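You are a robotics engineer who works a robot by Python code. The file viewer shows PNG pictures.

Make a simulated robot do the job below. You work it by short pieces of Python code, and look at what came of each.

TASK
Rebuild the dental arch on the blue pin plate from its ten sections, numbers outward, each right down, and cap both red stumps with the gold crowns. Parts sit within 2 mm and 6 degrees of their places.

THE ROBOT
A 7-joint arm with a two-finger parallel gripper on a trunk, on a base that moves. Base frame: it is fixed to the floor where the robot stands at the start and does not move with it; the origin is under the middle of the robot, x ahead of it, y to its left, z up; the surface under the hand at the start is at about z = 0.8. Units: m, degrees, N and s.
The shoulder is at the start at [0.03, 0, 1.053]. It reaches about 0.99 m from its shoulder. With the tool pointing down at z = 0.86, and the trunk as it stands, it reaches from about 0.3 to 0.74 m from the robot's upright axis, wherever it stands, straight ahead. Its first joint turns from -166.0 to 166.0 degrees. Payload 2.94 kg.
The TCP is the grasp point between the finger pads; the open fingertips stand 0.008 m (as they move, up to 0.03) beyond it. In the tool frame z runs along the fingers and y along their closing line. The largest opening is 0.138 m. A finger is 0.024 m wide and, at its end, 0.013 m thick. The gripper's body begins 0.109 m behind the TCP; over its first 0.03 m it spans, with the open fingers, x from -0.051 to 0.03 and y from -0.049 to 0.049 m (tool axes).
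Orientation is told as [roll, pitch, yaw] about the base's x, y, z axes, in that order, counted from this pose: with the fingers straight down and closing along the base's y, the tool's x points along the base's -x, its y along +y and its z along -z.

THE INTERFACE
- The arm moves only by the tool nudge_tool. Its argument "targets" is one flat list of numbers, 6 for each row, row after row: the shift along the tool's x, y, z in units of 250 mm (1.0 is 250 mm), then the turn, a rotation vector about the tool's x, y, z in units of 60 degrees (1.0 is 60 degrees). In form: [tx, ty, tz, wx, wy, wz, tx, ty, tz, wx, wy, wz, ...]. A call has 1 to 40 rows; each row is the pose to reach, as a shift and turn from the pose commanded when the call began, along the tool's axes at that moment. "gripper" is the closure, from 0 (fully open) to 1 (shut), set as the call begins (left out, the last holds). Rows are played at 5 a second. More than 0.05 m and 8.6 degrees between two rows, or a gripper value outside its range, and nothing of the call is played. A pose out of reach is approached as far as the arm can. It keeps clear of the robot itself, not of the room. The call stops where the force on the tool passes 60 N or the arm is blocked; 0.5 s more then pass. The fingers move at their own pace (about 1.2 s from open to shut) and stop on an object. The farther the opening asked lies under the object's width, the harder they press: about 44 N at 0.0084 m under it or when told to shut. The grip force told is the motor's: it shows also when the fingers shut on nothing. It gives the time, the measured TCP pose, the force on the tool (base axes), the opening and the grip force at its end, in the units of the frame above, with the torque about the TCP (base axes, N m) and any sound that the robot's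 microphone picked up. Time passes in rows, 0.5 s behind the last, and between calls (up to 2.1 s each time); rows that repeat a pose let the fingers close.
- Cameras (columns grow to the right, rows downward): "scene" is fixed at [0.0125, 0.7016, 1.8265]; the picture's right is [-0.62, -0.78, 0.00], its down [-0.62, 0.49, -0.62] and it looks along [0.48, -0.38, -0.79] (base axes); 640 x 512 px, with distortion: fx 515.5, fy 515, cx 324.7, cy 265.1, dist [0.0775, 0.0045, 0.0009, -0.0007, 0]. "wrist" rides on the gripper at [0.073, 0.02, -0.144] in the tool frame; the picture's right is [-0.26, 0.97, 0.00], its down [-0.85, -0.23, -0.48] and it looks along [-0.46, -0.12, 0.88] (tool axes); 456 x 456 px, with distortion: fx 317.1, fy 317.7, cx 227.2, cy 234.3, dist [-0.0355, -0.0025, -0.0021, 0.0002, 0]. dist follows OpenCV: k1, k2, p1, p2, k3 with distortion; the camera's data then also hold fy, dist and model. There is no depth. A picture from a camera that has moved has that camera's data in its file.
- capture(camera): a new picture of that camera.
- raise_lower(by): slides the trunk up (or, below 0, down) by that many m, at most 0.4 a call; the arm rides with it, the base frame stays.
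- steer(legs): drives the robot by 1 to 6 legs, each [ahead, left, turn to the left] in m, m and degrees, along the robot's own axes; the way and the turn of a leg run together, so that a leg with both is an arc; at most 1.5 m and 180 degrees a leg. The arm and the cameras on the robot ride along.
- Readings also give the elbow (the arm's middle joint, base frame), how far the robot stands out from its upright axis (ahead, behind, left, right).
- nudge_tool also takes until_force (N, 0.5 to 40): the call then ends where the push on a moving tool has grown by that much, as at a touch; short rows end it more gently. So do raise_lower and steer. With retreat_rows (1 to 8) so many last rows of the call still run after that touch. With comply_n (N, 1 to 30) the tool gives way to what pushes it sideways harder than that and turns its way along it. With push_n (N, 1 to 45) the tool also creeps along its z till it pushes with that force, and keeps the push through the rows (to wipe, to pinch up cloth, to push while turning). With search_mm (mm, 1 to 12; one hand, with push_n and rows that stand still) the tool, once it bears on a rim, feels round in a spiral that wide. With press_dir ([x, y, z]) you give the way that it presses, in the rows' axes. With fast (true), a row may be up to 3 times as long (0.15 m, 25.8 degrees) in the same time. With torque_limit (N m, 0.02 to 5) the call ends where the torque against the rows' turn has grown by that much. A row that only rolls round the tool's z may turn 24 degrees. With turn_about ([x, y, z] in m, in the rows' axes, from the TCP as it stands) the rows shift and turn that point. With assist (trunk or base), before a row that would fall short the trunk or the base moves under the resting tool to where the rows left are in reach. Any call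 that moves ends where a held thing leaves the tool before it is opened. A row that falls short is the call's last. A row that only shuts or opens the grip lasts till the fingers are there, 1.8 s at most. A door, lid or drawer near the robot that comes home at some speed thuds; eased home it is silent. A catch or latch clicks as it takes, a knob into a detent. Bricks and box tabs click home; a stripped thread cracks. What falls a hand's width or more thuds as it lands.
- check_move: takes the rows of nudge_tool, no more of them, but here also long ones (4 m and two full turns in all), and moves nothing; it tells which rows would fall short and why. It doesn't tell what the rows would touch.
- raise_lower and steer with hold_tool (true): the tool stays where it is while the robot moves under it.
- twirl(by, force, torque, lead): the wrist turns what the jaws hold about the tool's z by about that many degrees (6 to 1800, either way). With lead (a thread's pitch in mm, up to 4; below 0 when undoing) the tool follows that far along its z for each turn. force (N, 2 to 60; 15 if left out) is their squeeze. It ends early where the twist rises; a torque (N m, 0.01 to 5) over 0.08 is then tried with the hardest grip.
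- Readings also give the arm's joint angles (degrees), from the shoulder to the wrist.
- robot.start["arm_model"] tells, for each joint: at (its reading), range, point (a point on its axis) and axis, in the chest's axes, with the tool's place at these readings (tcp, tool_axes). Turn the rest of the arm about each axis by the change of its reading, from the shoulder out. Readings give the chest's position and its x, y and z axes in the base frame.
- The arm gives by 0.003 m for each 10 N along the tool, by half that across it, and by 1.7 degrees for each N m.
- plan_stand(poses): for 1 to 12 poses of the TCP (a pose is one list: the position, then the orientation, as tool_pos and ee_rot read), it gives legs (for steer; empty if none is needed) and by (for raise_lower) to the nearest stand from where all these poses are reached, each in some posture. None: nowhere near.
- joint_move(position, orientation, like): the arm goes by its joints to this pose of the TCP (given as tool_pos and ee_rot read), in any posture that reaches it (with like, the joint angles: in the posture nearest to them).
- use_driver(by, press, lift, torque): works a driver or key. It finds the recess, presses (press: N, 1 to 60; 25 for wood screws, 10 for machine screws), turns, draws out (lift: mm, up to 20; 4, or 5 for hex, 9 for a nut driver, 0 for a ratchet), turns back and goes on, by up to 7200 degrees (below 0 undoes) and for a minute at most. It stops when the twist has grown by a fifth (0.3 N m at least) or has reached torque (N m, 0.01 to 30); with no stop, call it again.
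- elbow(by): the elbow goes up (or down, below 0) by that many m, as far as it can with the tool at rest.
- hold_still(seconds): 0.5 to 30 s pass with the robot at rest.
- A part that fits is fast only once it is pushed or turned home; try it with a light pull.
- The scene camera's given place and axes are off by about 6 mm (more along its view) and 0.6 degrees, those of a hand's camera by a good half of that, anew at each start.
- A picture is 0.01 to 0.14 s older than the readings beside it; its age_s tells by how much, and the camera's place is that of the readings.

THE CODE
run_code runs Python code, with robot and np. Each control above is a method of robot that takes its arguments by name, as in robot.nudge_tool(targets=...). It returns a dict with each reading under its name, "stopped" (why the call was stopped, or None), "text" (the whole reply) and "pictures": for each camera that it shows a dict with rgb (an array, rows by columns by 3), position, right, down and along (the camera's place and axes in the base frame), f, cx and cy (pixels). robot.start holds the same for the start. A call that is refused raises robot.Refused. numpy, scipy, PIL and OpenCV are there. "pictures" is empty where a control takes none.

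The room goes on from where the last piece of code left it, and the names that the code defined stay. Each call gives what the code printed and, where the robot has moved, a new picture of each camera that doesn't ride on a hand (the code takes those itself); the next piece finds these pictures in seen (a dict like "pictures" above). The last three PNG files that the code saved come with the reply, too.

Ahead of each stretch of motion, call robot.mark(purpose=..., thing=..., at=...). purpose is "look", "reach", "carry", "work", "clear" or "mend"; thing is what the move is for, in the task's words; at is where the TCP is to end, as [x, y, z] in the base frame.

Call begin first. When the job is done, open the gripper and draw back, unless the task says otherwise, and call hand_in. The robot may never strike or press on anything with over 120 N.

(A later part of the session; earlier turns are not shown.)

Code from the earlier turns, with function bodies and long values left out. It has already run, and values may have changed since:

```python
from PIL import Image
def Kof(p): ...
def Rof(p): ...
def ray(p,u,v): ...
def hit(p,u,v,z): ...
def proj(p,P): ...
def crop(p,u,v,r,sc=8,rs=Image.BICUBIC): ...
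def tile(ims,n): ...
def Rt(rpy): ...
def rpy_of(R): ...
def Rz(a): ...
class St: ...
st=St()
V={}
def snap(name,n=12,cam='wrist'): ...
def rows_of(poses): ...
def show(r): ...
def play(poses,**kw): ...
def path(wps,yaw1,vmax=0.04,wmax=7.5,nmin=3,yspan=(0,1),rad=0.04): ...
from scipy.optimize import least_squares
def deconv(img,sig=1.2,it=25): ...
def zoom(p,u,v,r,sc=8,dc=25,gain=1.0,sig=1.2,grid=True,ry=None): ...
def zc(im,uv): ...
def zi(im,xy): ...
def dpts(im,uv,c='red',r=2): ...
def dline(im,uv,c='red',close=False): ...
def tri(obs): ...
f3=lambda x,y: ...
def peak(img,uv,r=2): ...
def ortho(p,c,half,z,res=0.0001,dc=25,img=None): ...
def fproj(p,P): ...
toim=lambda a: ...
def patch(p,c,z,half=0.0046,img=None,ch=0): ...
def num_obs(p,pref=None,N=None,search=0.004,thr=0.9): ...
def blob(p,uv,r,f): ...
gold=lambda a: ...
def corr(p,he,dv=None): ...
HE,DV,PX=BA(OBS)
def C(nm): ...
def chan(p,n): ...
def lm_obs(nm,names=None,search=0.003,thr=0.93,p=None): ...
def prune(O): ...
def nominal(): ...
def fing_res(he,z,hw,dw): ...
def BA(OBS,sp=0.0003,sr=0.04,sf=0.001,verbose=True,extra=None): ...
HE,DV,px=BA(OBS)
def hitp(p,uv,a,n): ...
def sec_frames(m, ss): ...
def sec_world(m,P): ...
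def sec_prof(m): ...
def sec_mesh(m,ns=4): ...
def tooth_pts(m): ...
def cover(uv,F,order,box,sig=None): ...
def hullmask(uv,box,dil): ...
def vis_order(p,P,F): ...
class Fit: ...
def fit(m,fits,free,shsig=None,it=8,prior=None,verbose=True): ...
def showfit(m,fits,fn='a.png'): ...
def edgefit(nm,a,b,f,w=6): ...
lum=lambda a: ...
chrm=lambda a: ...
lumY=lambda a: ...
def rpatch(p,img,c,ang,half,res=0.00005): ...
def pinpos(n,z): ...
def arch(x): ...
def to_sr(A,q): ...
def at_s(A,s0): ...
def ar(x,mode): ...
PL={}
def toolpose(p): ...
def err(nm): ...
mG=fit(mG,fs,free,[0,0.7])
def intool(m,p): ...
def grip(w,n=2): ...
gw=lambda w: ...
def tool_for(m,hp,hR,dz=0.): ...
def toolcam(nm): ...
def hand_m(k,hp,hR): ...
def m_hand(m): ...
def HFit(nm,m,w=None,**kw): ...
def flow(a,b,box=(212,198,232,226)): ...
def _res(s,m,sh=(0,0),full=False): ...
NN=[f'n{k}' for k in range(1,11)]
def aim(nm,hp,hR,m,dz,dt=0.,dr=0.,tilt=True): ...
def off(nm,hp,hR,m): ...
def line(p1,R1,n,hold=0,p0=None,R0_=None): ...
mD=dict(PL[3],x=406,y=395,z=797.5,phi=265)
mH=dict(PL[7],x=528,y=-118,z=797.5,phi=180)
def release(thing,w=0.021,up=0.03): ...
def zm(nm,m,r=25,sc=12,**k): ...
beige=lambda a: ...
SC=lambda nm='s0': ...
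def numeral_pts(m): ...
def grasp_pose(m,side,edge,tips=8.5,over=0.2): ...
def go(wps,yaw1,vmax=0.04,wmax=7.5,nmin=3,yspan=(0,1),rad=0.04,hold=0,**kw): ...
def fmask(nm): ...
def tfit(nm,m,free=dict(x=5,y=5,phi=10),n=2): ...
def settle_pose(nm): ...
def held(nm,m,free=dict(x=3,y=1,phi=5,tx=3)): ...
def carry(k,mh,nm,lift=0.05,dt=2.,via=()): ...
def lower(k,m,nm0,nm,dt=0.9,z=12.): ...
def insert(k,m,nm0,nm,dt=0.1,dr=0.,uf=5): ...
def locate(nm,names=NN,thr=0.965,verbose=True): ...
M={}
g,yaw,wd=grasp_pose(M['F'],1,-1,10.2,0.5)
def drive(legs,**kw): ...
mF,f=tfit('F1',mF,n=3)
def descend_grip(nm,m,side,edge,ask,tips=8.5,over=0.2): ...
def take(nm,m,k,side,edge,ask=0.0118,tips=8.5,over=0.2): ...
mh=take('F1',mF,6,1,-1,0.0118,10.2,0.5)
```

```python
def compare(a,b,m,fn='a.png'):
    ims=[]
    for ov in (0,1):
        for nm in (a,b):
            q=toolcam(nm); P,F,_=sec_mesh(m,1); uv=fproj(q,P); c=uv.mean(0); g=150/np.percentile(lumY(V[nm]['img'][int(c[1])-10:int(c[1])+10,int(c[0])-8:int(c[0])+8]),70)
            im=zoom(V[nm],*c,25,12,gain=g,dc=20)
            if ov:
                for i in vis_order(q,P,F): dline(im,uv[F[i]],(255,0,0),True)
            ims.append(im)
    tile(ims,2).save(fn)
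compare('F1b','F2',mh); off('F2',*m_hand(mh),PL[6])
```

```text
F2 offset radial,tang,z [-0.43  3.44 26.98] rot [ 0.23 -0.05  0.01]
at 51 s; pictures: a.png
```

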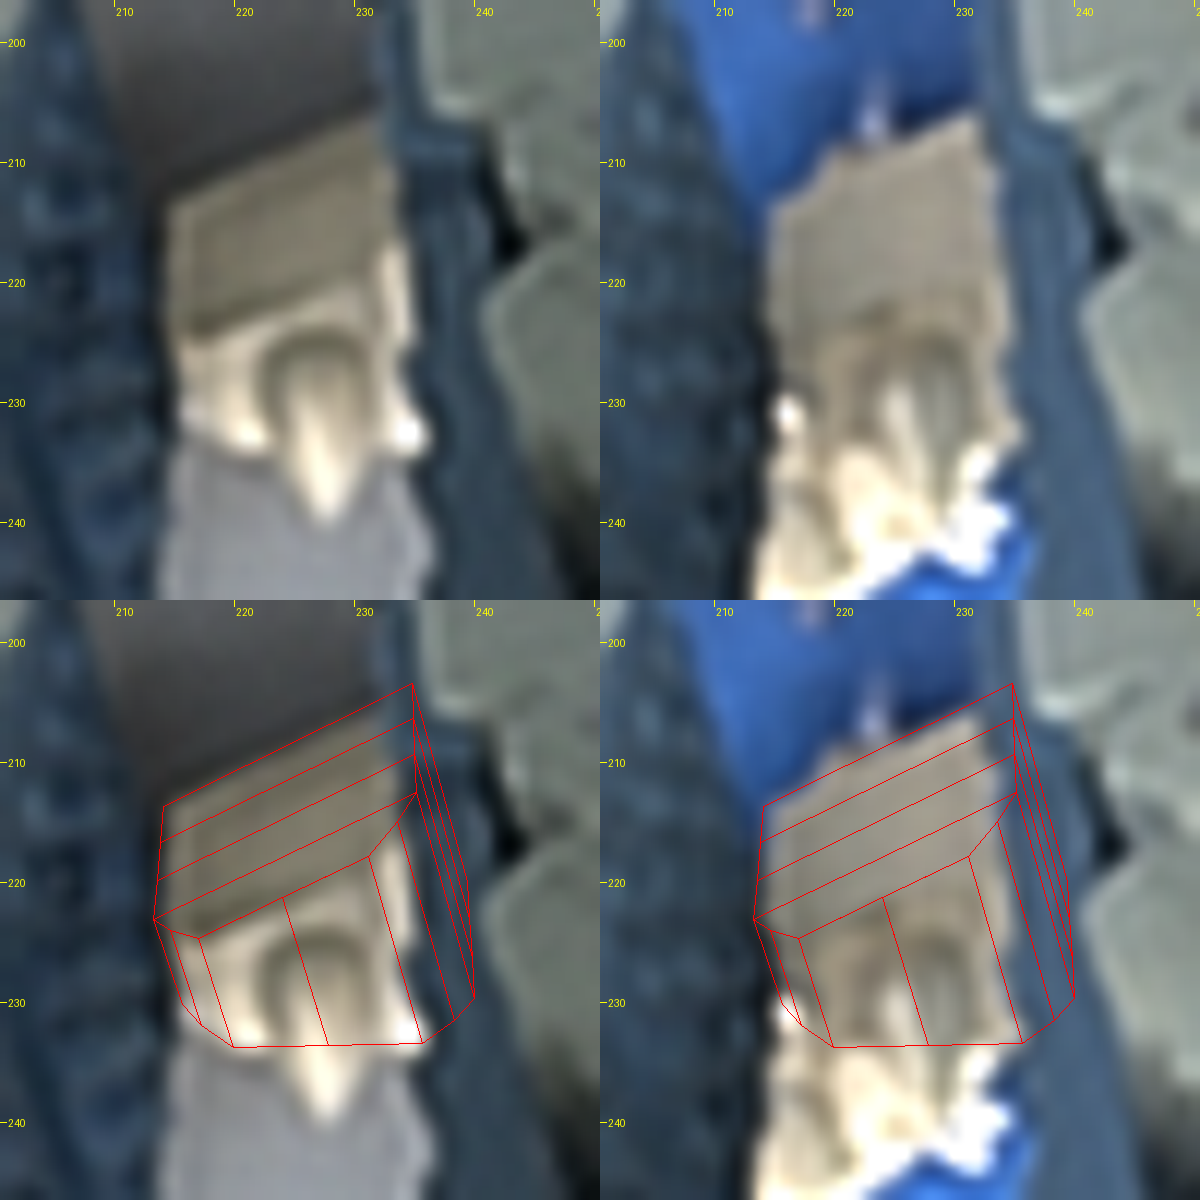

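```python
mh6=dict(mh,x=10.05)
d,a=lower(6,mh6,'F2','F3',dt=1.1)
if abs(d[0])<1.2 and abs(d[1]-1.1)<1.2 and abs(st.last['force'][2])<2: insert(6,mh6,'F3','F4',uf=4)
```

```text
t 52.1 pos [0.3945, 0.103, 0.8772] rot [0.1, 0.1, 97.2] F [-0.8, 0.1, -0.2] T [-0.03, -0.01, -0.01] w 0.0156 g 12.6 stop None
   cmd [0.3941 0.1043 0.8771] [ 0.     0.    97.204] q [23.2, 14.0, -6.7, 126.0, 2.3, 40.1, -129.0] trunk [-0.274, 0.18]
   > joints allow a turn about the tool's z of: [360.0, -50.0]
F3 [('n8', 0.995), ('n9', 0.995), ('n10', 0.992)] dv [-0.29 -4.01 -0.11] [-0.02  0.01 -0.04] rms 0.037
F3 offset radial,tang,z [ 0.28  1.66 13.15] rot [ 0.04 -0.07  0.07]
t 54.8 pos [0.3932, 0.1077, 0.8638] rot [0.1, 0.1, 97.2] F [-0.3, -0.2, 0.8] T [0.01, 0.01, -0.02] w 0.0156 g 12.4 stop stopped in row 10: the force on the tool changed by as much as was asked; the commanded pose now lies on the row's line, as far along as the tool got
   cmd [0.3932 0.1077 0.8638] [ 0.1  0.1 97.2] q [23.3, 15.6, -6.4, 126.7, 2.6, 37.7, -129.0] trunk [-0.274, 0.18]
   > joints allow a turn about the tool's z of: [360.0, -100.0]
   > stopped in row 10: the force on the tool changed by as much as was asked; the commanded pose now lies on the row's line, as far along as the tool got
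F4 [('n8', 0.994), ('n9', 0.995), ('n10', 0.991)] dv [ 1.13 -2.42 -1.26] [-0.02  0.01 -0.06] rms 0.054
F4 offset radial,tang,z [-0.1  -0.34 -1.15] rot [ 0.15 -0.07 -0.05]
at 55 s; pictures: scene, b.png
```

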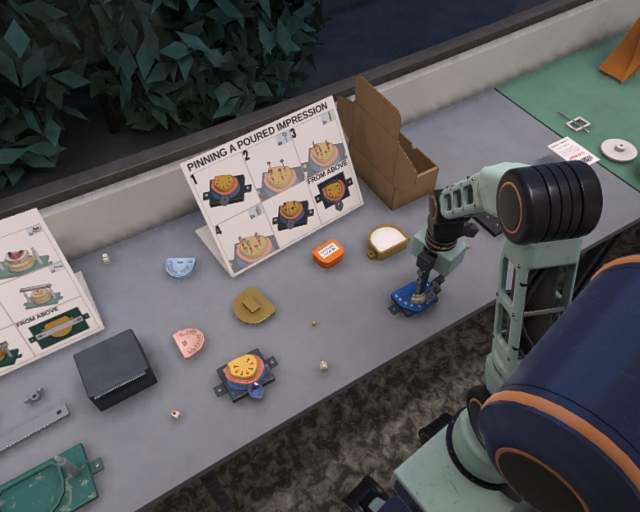

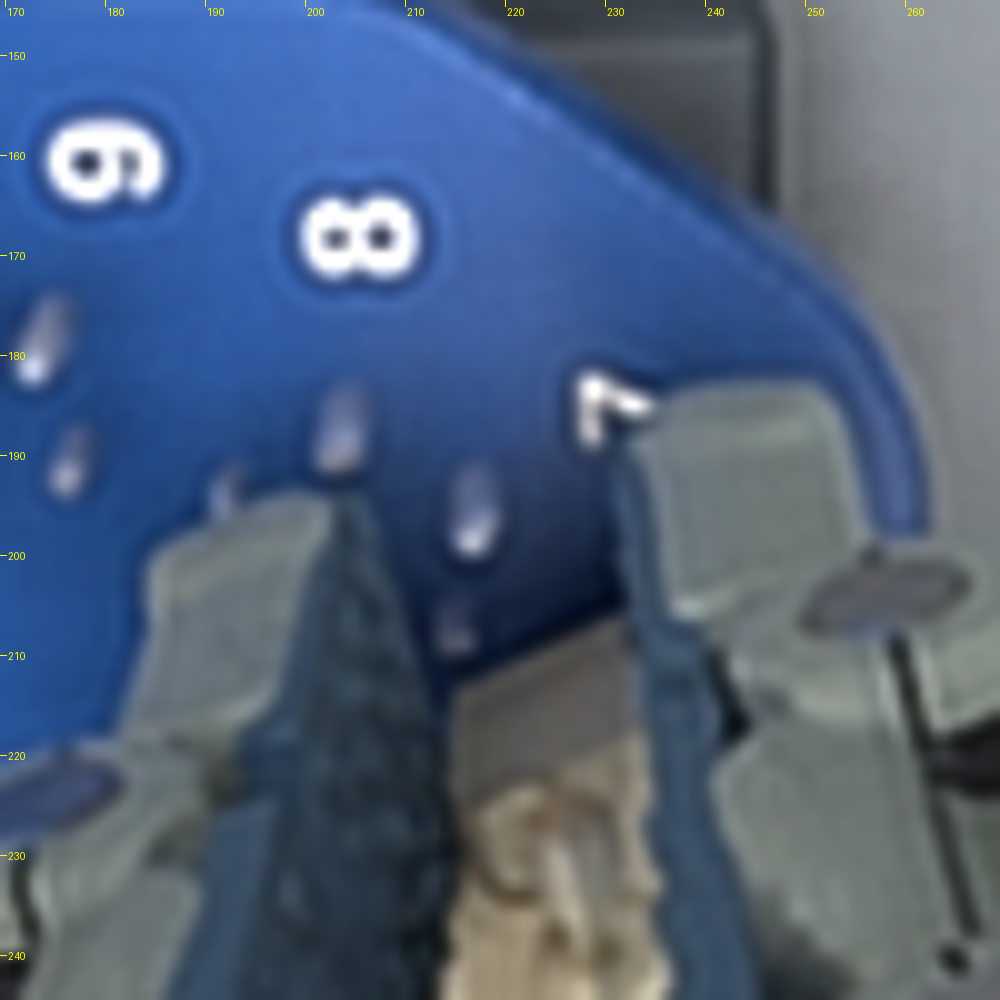

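```python
release('section 6',0.021,0.035)
snap('F5',8); locate('F5'); zoom(V['F5'],220,200,40,10,gain=1.3).save('b.png')
zoom(V['s2'],392,142,72,7,dc=0).save('a.png')
for uv,z in [((393,208.5),.798),((436,189),.798),((353,168),.798)]: print(hit(SC(),*uv,z))
print(tri([(SC(),(438.5,167.5)),(C('w0'),f3(215,995))]),tri([(SC(),(362,76)),(C('w0'),f3(420,1190))]))
zoom(V['w0'],130,345,65,8,dc=10,gain=1.4).save('c.png')
```

```text
t 56.3 pos [0.3945, 0.1063, 0.8992] rot [0.1, 0.2, 97.2] F [-0.7, -1.3, -0.2] T [-0.01, -0.01, 0.0] w 0.0204 g 0.0 stop None
   cmd [0.3932 0.1077 0.8988] [ 0.   0.  97.2] q [22.9, 11.4, -6.5, 124.9, 1.7, 43.7, -128.0] trunk [-0.274, 0.18]
   > joints allow a turn about the tool's z of: [360.0, -50.0]
F5 [('n7', 0.99), ('n8', 0.997), ('n9', 0.997), ('n10', 0.994)] dv [ 0.78 -2.51  0.49] [-0.01  0.   -0.05] rms 0.025
[ 0.6658 -0.0489  0.798 ]
[ 0.6465 -0.1956  0.798 ]
[ 0.8592 -0.0681  0.798 ]
(array([ 0.5892, -0.1011,  0.9653]), [array([-1.09,  1.64]), array([-3.14,  2.44])]) (array([ 1.0227, -0.242 ,  0.845 ]), [array([ 0.64, 29.06]), array([-10.3 ,  38.51])])
at 56 s; pictures: scene, b.png, a.png, c.png
```

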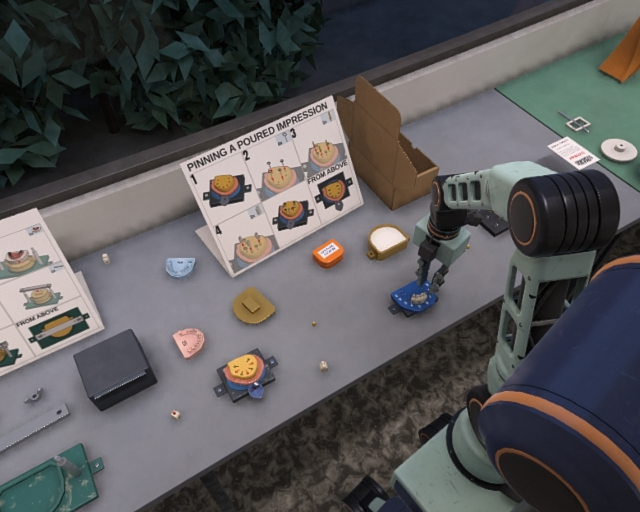

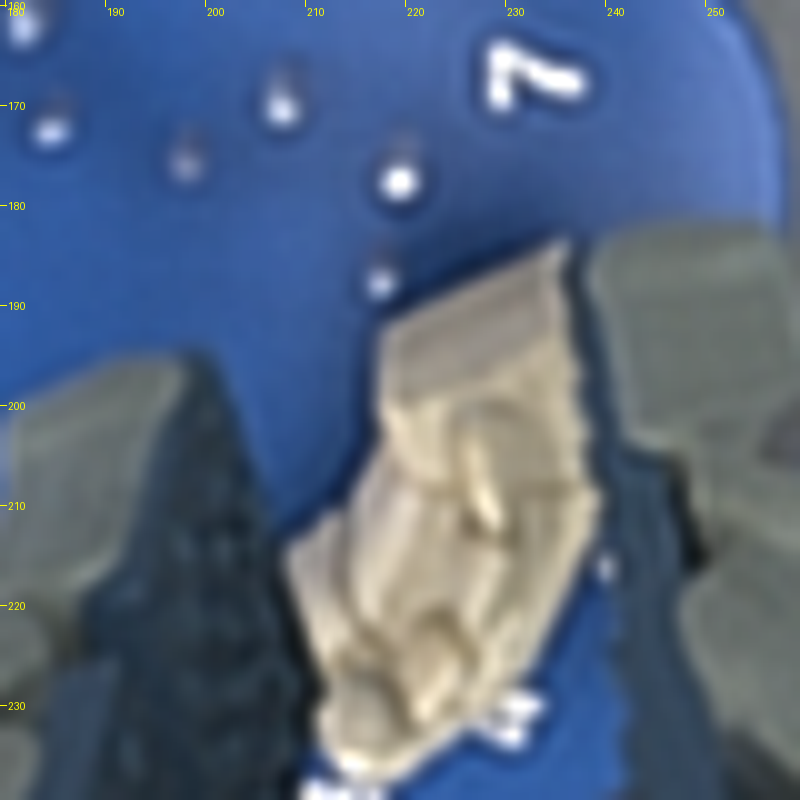

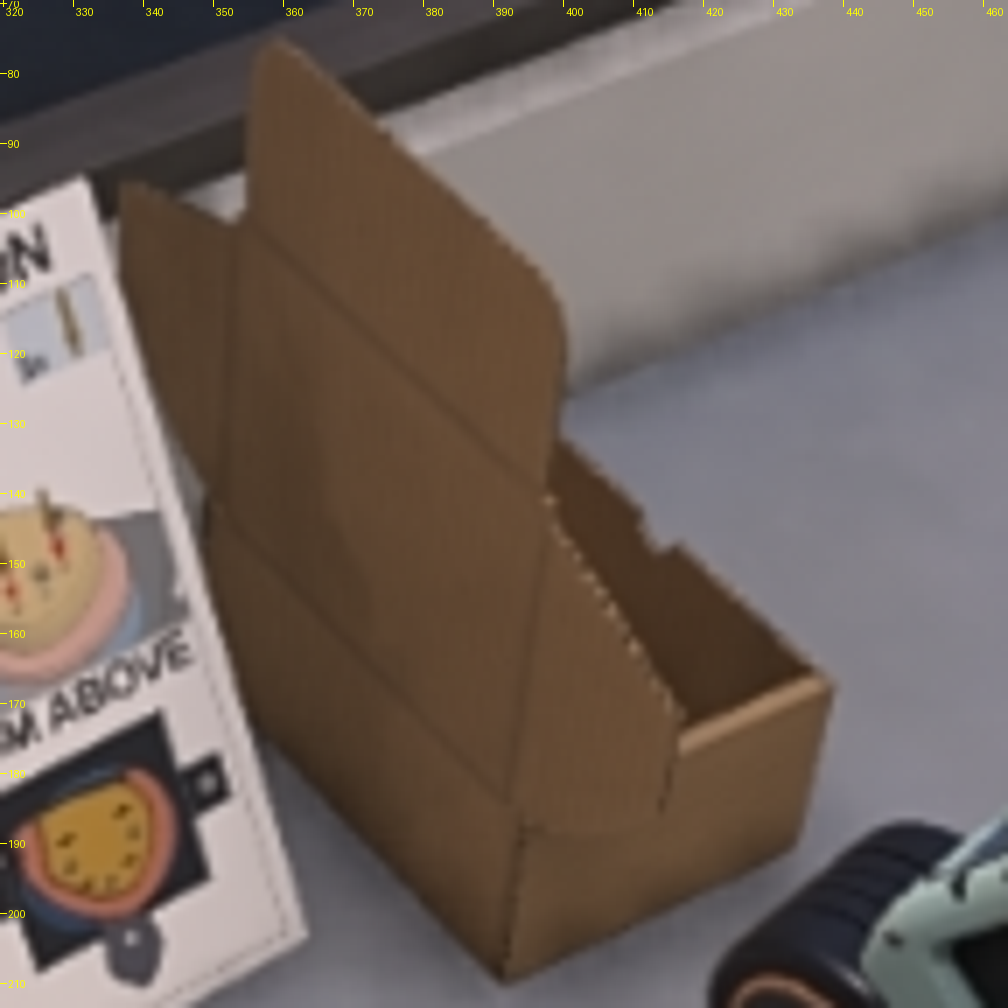

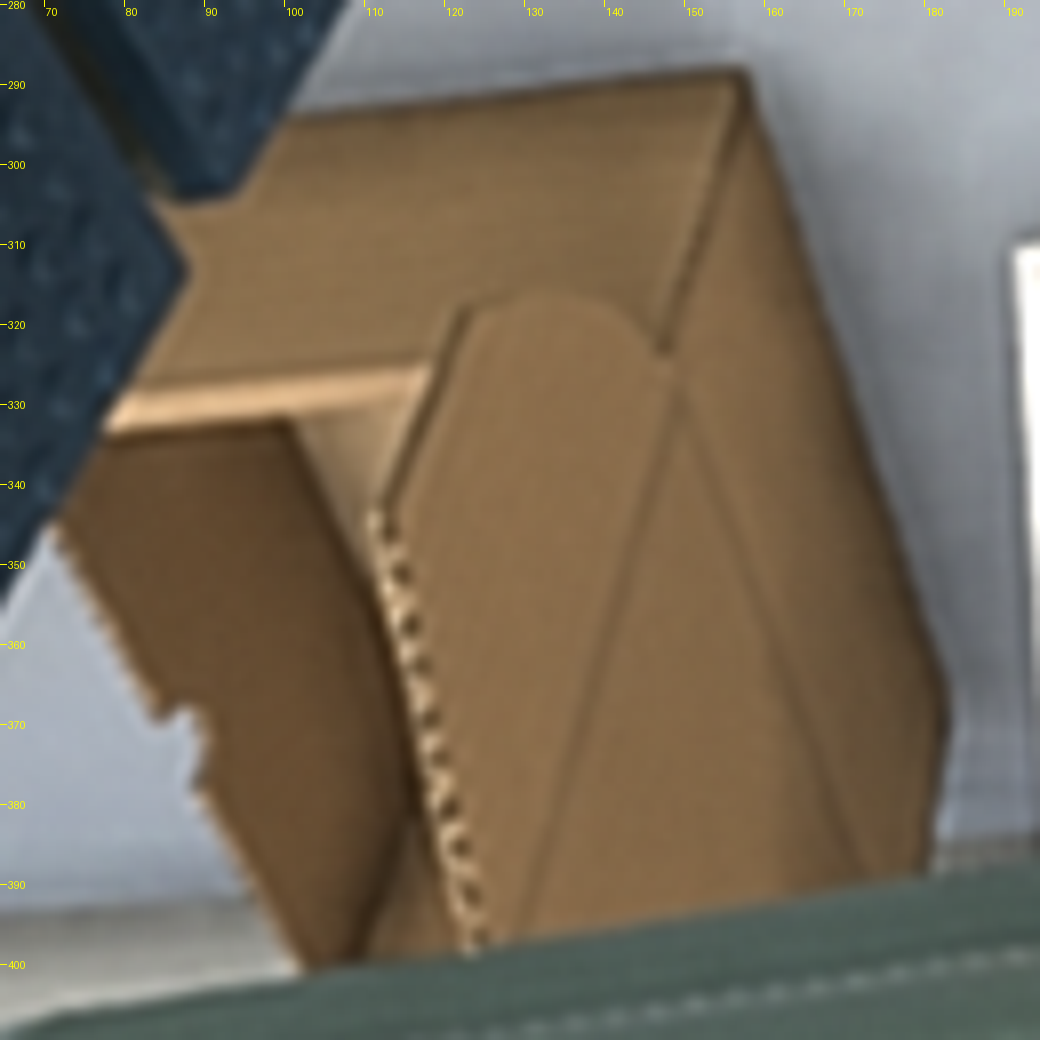

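```python
ZT=798.2
for m in (mH,mD,mG,*M.values()): m['z']=ZT
robot.mark(purpose='look',thing='section 3',at=[0.545,-0.135,1.03])
go([[0.545,-0.135,1.03]],84,gripper=gw(0.030),vmax=0.045)
p=snap('H0',12)
toim(np.clip(p['img']*1.3,0,255)).resize((1368,1368),Image.BICUBIC).save('w.png')
```

```text
t 58.8 pos [0.5455, -0.1369, 1.0284] rot [-0.1, -0.1, 84.0] F [-0.1, 0.2, 0.6] T [0.05, -0.01, -0.02] w 0.0293 g 0.1 stop None
   cmd [ 0.545 -0.135  1.03 ] [ 0.  0. 84.] q [37.8, 47.0, -9.6, 44.5, 7.1, 88.9, -128.9] trunk [-0.274, 0.18]
   > joints allow a turn about the tool's z of: [320.0, -50.0]
at 59 s; pictures: scene, w.png
```

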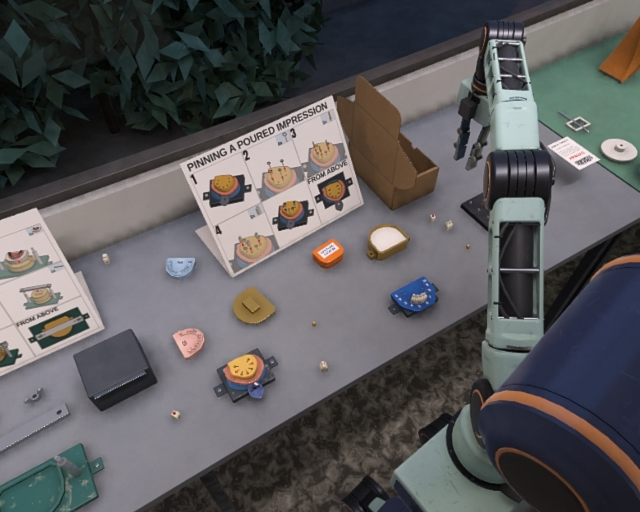

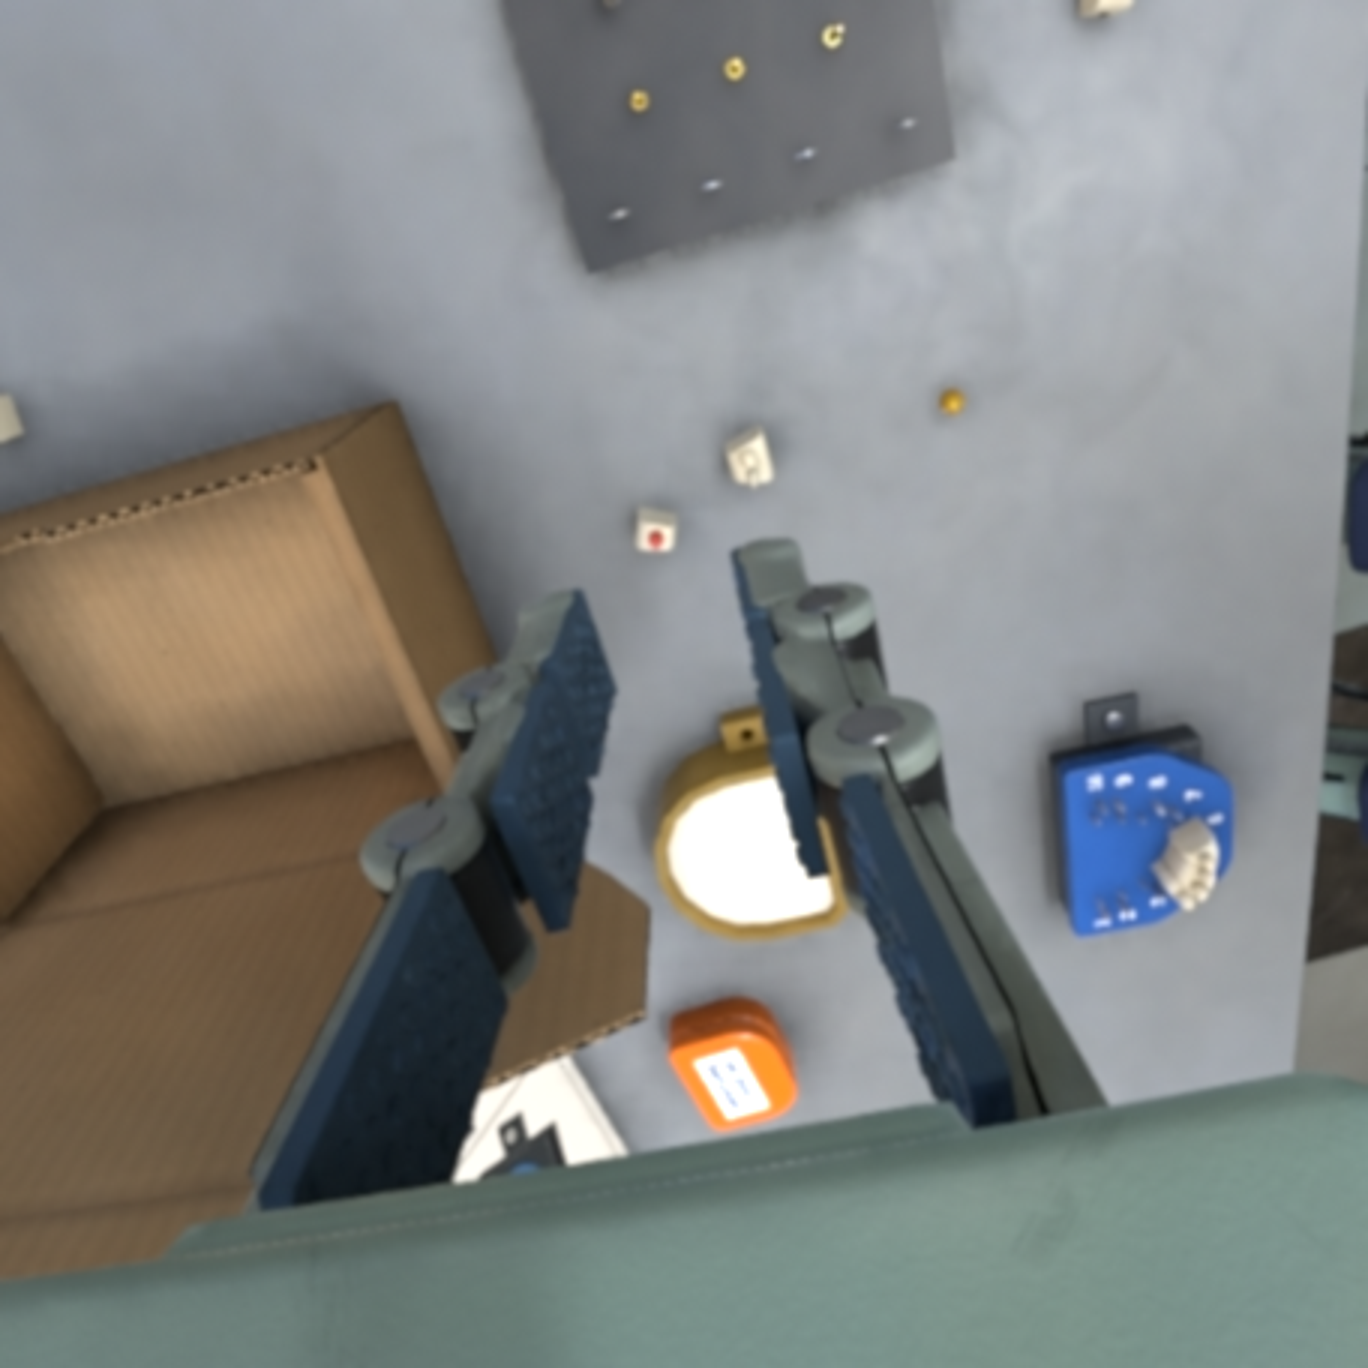

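```python
locate('H0',NN+['l3','l4'],thr=0.95)
print(hit(C('H0'),*f3(14,395),0.798),hit(C('H0'),*f3(24,433),0.798))
tile([zoom(V['H0'],20,140,20,14),zoom(V['H0'],368,20,20,14)],2).save('b.png')
mH.update({q:PL[7][q] for q in ('L','th','sk')},tR=3.5,tH=8.5); mH,f=tfit('H0',mH)
g,yaw,wd=grasp_pose(mH,1,-1,8.5,0.4); print(g,yaw,wd)
robot.mark(purpose='reach',thing='section 7',at=list(g))
go([g+[0,0,0.07],g+[0,0,0.02]],yaw,rad=0.04,yspan=(0,0.85),hold=2)
snap('H1',12); settle_pose('H1')
mH1,f=tfit('H1',mH,n=3); f.show(mH1).save('a.png'); print(intool(mH1,C('H1')),err('H1'))
Image.fromarray(V['H1']['rgb']).resize((912,912),Image.BICUBIC).save('w.png')
```

```text
H0 [('n1', 0.986), ('n2', 0.951), ('n3', 0.969), ('n6', 0.971), ('n7', 0.984), ('n8', 0.99), ('n9', 0.988), ('n10', 0.984), ('l3', 0.975), ('l4', 0.969)] dv [ 0.81 -1.98  0.14] [ 0.05 -0.1   0.14] rms 0.173
[ 0.7866 -0.2376  0.798 ] [ 0.7925 -0.2241  0.798 ]
rms 2.51 x=525.96(0.03) y=-113.03(0.04) phi=173.54(0.25) []
[ 0.5258 -0.1195  0.8364] 85.67126085838618 15.773439636197443
t 60.9 pos [0.5267, -0.1206, 0.8551] rot [0.0, -0.2, 85.5] F [-0.1, -0.1, -0.2] T [0.01, -0.02, 0.0] w 0.0293 g 0.1 stop None
   cmd [ 0.5258 -0.1195  0.8564] [ 0.      0.     85.6713] q [36.3, 48.4, -9.5, 71.3, 8.3, 61.0, -132.5] trunk [-0.274, 0.18]
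   > mean force: [0.27, 0.22, 0.15]
   > joints allow a turn about the tool's z of: [330.0, -70.0]
rms 4.34 x=524.95(0.02) y=-111.32(0.02) phi=173.98(0.19) []
(array([-0.0084,  0.002 ,  0.0576]), array([[-0.0284,  0.9996, -0.0055],
       [ 0.9996,  0.0284,  0.0006],
       [ 0.0008, -0.0055, -1.    ]])) (array([ 0.0005, -0.0006, -0.0007]), array([ 0.3194,  0.0117, -0.0612]))
at 61 s; pictures: scene, b.png, a.png, w.png
```

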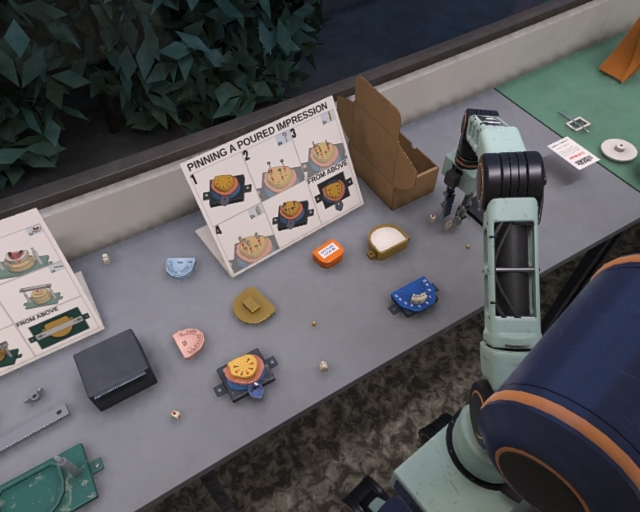

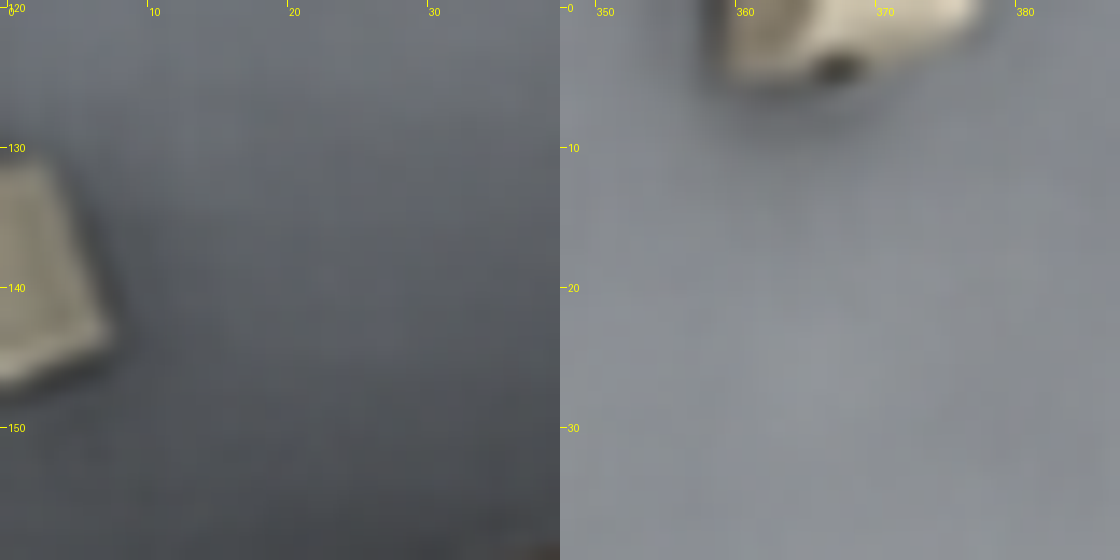

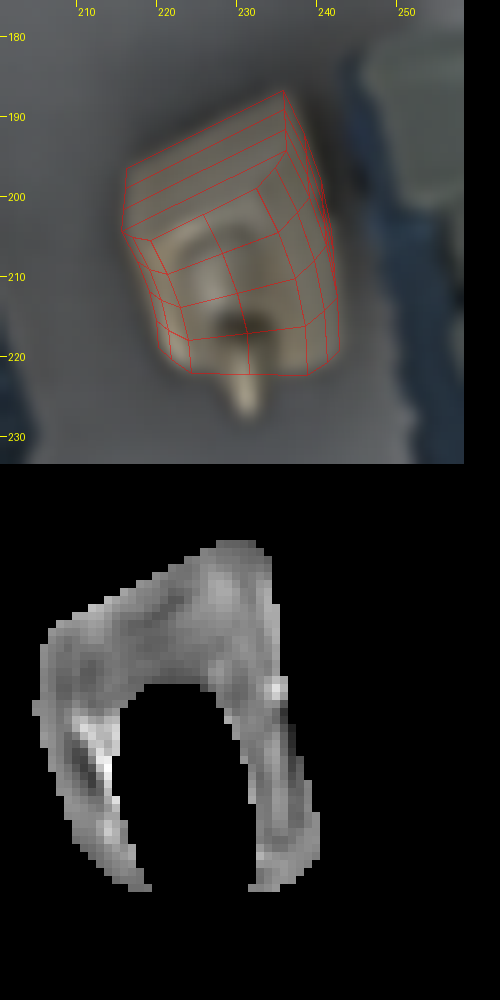

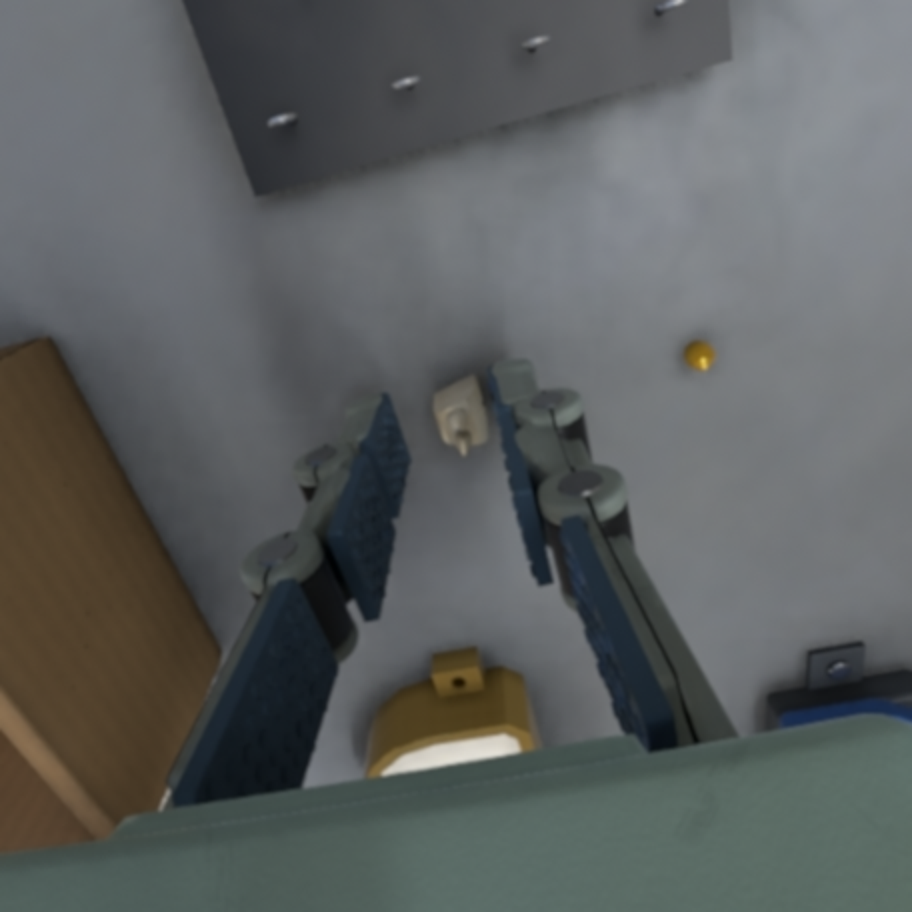

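```python
mh=take('H1',mH1,7,1,-1,0.012,8.5,0.4)
```

```text
t 62.1 pos [0.5242, -0.1179, 0.8353] rot [0.0, -0.4, 86.0] F [-0.8, -0.3, 0.0] T [-0.03, -0.01, 0.02] w 0.0293 g 0.0 stop None
   cmd [ 0.5244 -0.1172  0.8371] [ 0.      0.     86.1725] q [36.4, 49.5, -9.0, 72.7, 8.3, 58.6, -133.0] trunk [-0.274, 0.18]
   > joints allow a turn about the tool's z of: [330.0, -70.0]
rms 3.46 x=523.53(0.02) y=-111.24(0.02) phi=175.03(0.17) []
before closing [-5.9829  1.092  37.9949] miss [ 0.3257  0.6784 -0.2381]
t 62.7 pos [0.5242, -0.1179, 0.8355] rot [0.0, -0.4, 86.0] F [-0.1, -0.7, 0.2] T [0.01, 0.01, -0.02] w 0.015 g 14.7 stop None
   cmd [ 0.5244 -0.1172  0.8371] [ 0.      0.     86.1725] q [36.4, 49.4, -9.0, 72.7, 8.3, 58.6, -133.0] trunk [-0.274, 0.18]
   > mean force: [-0.27, -0.02, -0.06]
   > joints allow a turn about the tool's z of: [330.0, -70.0]
pre {'x': np.float64(5.98), 'y': np.float64(1.09), 'z': np.float64(-37.99), 'phi': np.float64(88.97)}
rms 5.75 x=5.73(0.05) y=-0.27(0.04) phi=86.73(0.26) tx=1.29(0.25) []
at 63 s; pictures: scene, a.png, b.png
```

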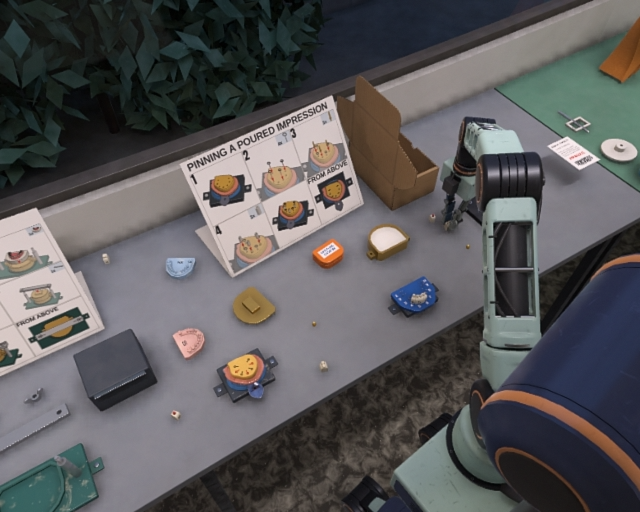

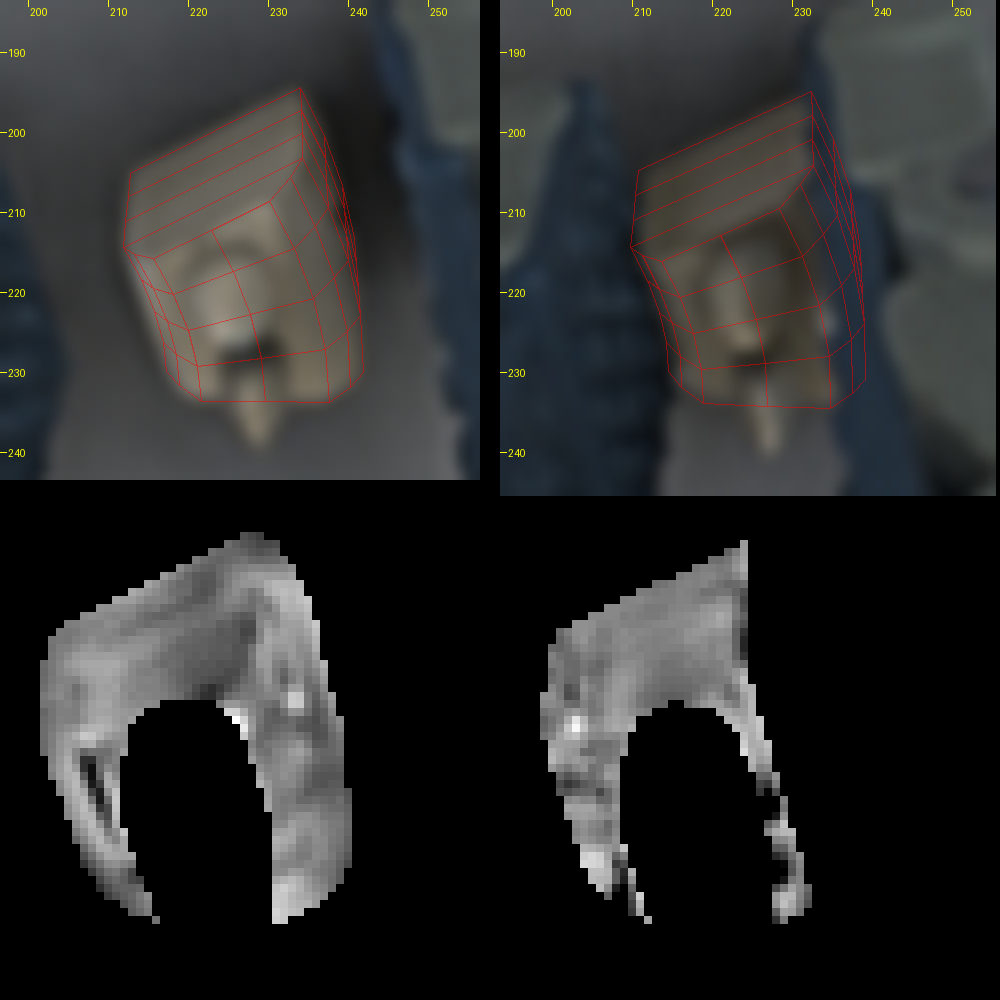

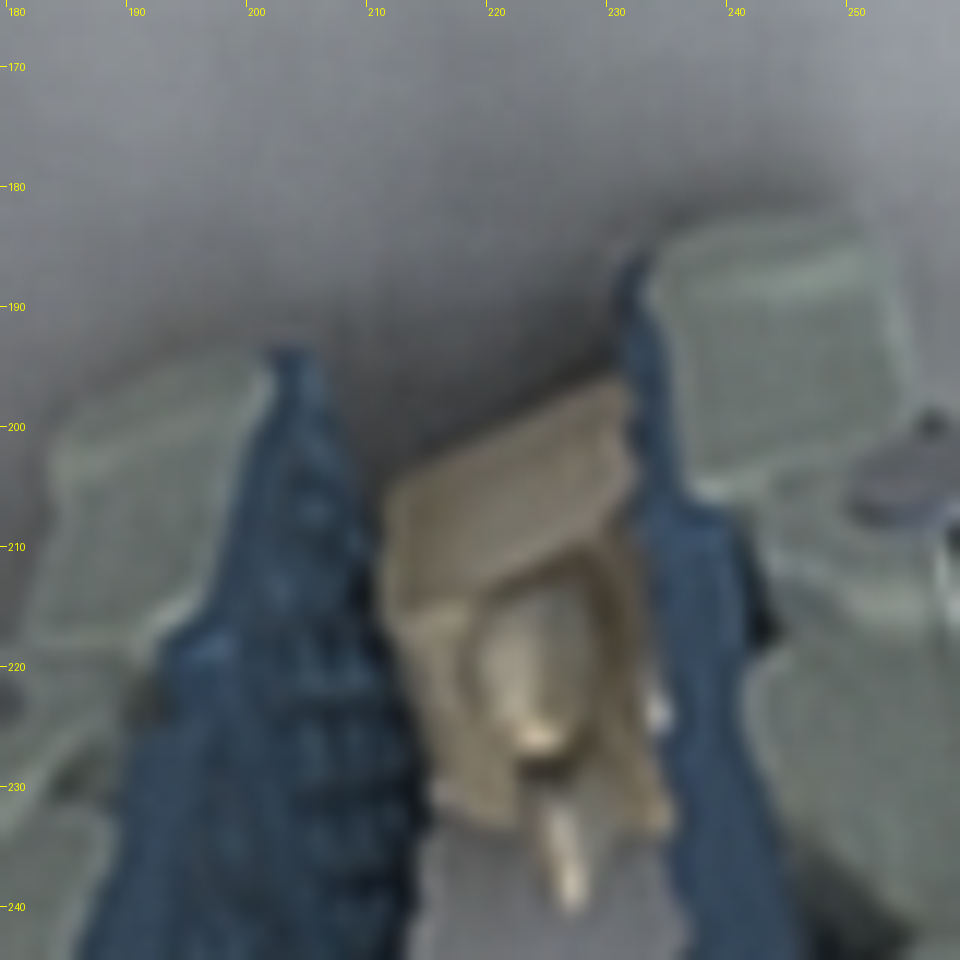

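```python
def carry(k,mh,nm,ref,lift=0.05,dt=2.,via=()):
    hp,hR=m_hand(mh); t0,yaw=tool_for(PL[k],hp,hR); robot.mark(purpose='carry',thing=f'section {k}',at=list(t0))
    tgt=t0+Rz(PL[k]['phi'])@[0,dt*1e-3,0.029]+[0,0.0012,0]
    go([st.p+[0,0,lift],*via,tgt+[0,0,0.02],tgt],yaw,rad=0.03,yspan=(0.05,0.95),hold=1)
    snap(nm,14); locate(nm); off(nm,hp,hR,PL[k]); compare(ref,nm,mh)
    zoom(V[nm],220,195,75,7,gain=1.4).save('b.png')
mh.update(x=5.95,y=-0.15,phi=87.5,tx=0)
carry(7,mh,'H2','H1b',lift=0.06)
```

```text
t 65.3 pos [0.4047, 0.0966, 0.8902] rot [-0.3, -0.3, 127.8] F [0.2, -0.1, -0.3] T [0.02, -0.02, 0.01] w 0.015 g 14.5 stop None
   cmd [0.4032 0.098  0.8912] [  0.       0.     127.7942] q [31.9, 14.1, 2.2, 123.0, -0.2, 43.0, -157.7] trunk [-0.274, 0.18]
   > joints allow a turn about the tool's z of: [360.0, -20.0]
H2 [('n1', 0.969), ('n8', 0.995), ('n9', 0.993), ('n10', 0.991)] dv [ 0.04 -1.82  0.59] [ 0.    0.01 -0.02] rms 0.075
H2 offset radial,tang,z [-0.75  3.39 28.48] rot [-0.32  0.28  0.01]
at 65 s; pictures: scene, a.png, b.png
```

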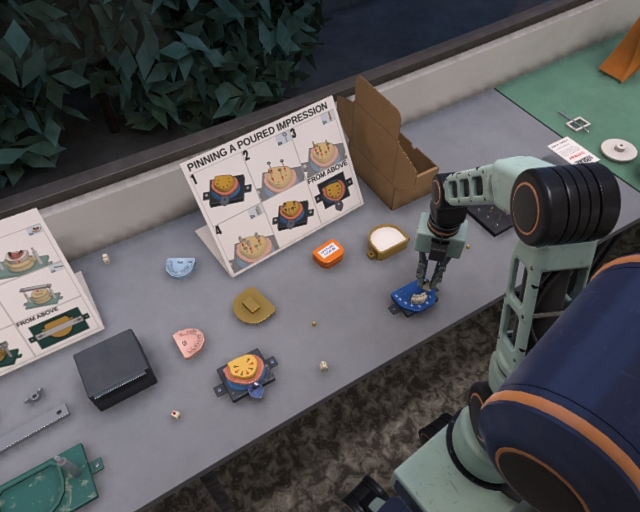

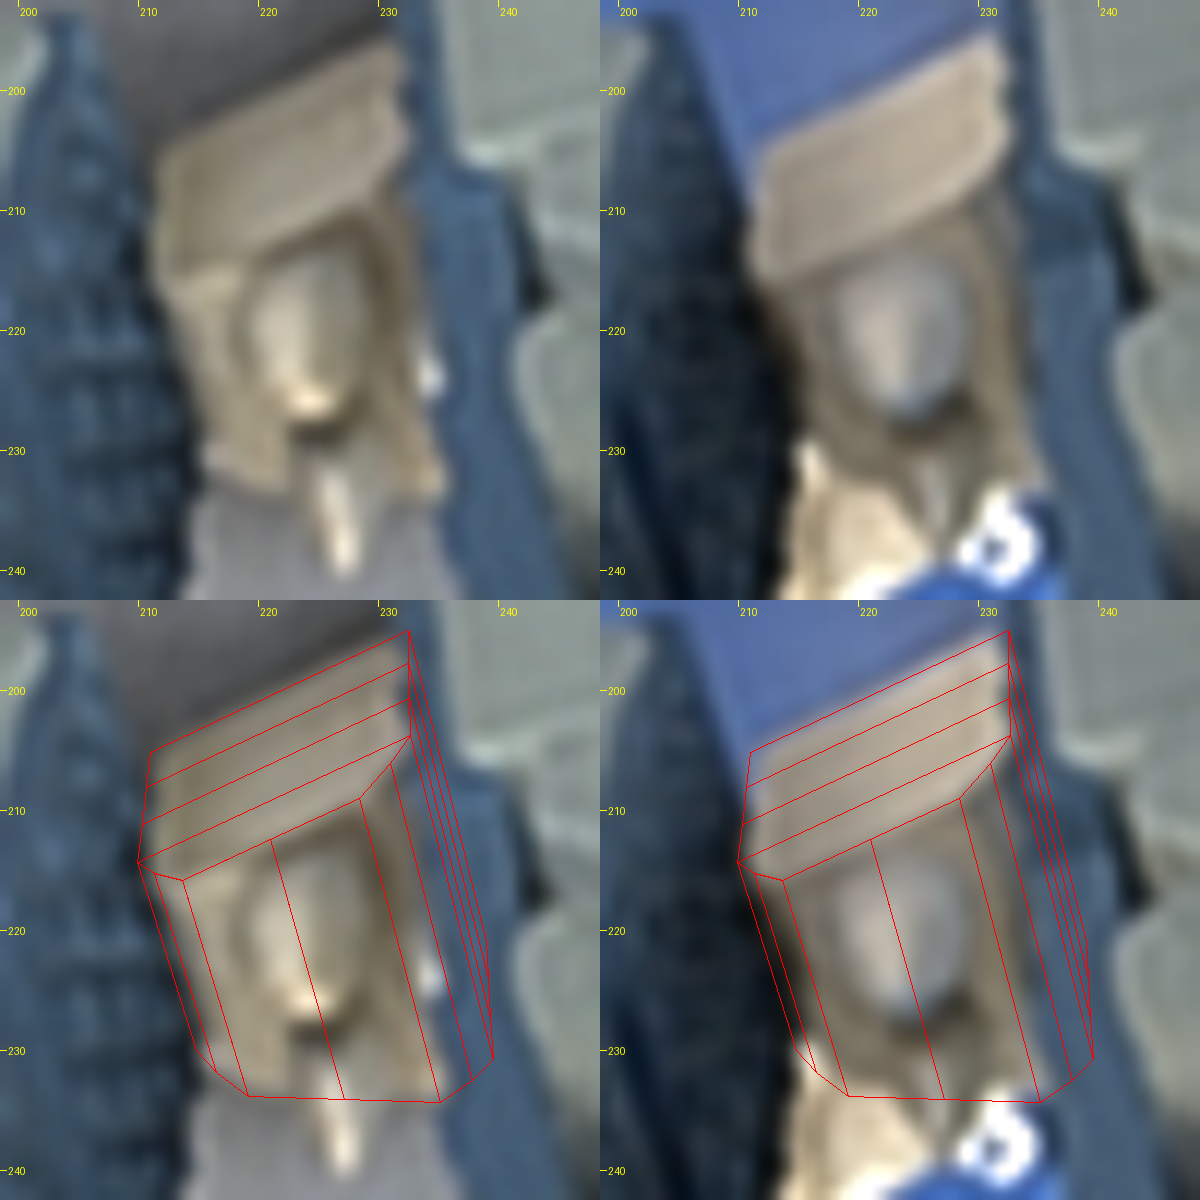

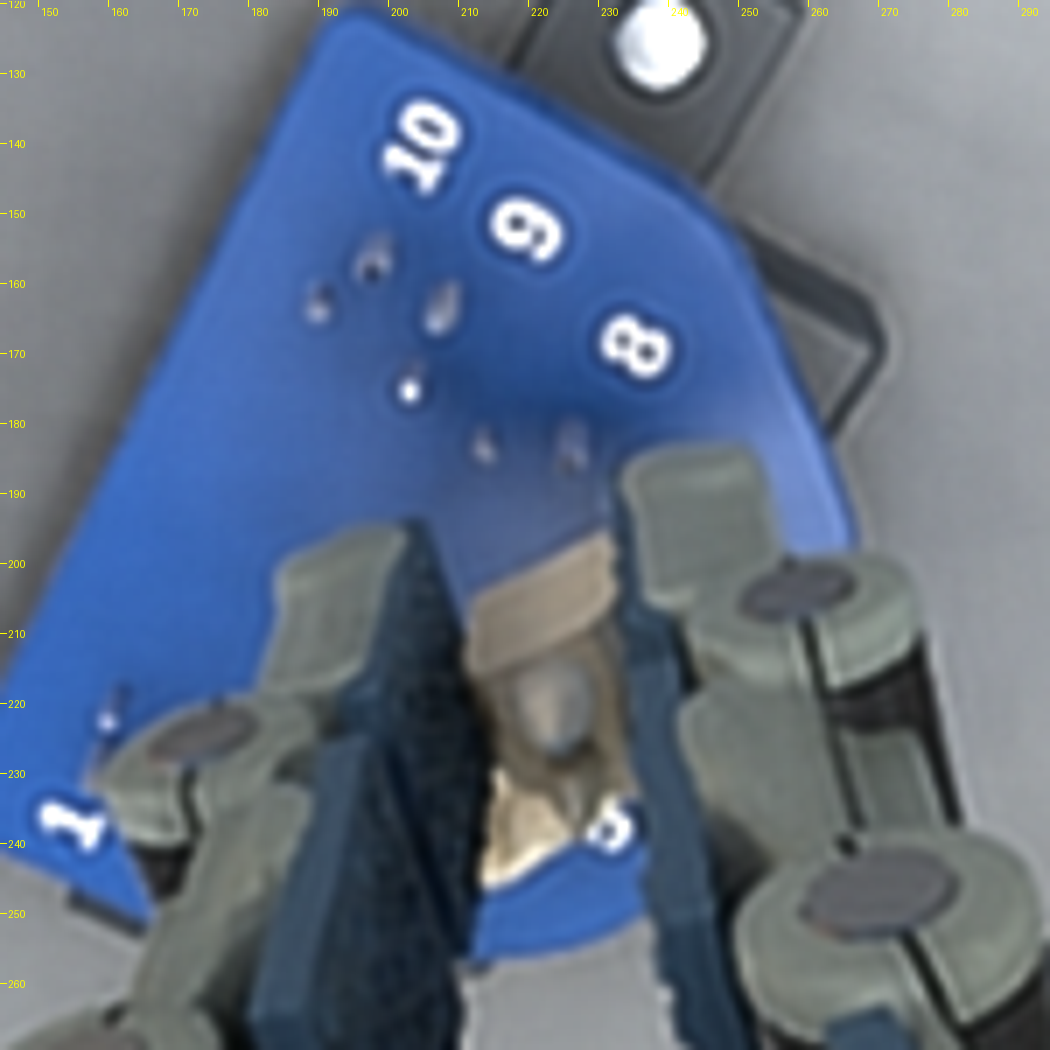

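```python
def locate(nm,names=NN,thr=0.965,verbose=True):
    DV.pop(nm,None); t,R=toolpose(C(nm)); q=V[nm]
    z0=(0.2*t[2]+0.5*q['rd']['tool_pos'][2]+0.3*q['cmd_p'][2]-t[2])*1e3+0.4
    for sr in (0.006,0.0015):
        o=lm_obs(nm,names,thr=thr,search=sr); X=np.array([PX[x[1]] for x in o]); uv=np.array([x[2] for x in o]); sg=np.array([0.07 if x[4]>0.985 and x[1][0]=='n' else 0.3 for x in o])[:,None]
        f=lambda d:np.r_[((fproj(corr(V[nm],HE,d*1e-3),X)-uv)/sg).ravel(),d[:2]/3,(d[2]-z0)/0.5,d[3:]/(np.radians(0.08)*1e3)]
        s=least_squares(f,np.zeros(6),loss='soft_l1',f_scale=2); DV[nm]=s.x*1e-3
    if verbose: print(nm,[(x[1],x[4]) for x in o],'dv',s.x[:3].round(2),round(z0,2),np.degrees(s.x[3:]*1e-3).round(2),'rms',(s.fun[:-6].reshape(-1,2)*sg).std().round(3))
    return o
mh7=dict(mh,x=5.8,y=-0.3)
d,a=lower(7,mh7,'H2','H3',dt=1.1)
if abs(d[0])<1.2 and abs(d[1]-1.1)<1.2 and abs(st.last['force'][2])<2: insert(7,mh7,'H3','H4',uf=4)
```

```text
t 66.4 pos [0.4021, 0.0983, 0.8739] rot [-0.3, -0.2, 127.7] F [-0.8, -0.1, -0.1] T [0.03, -0.02, -0.01] w 0.015 g 14.6 stop None
   cmd [0.4011 0.0997 0.8747] [  0.       0.     127.7891] q [31.9, 15.8, 2.2, 124.0, -0.3, 40.3, -157.5] trunk [-0.274, 0.18]
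   > joints allow a turn about the tool's z of: [360.0, -20.0]
H3 [('n1', 0.985), ('n8', 0.986), ('n9', 0.993), ('n10', 0.995)] dv [ 1.11 -2.07  0.11] 0.07 [-0.01  0.02 -0.02] rms 0.091
H3 offset radial,tang,z [-0.2   2.79 12.6 ] rot [-0.32  0.27 -0.1 ]
at 66 s; pictures: scene
```

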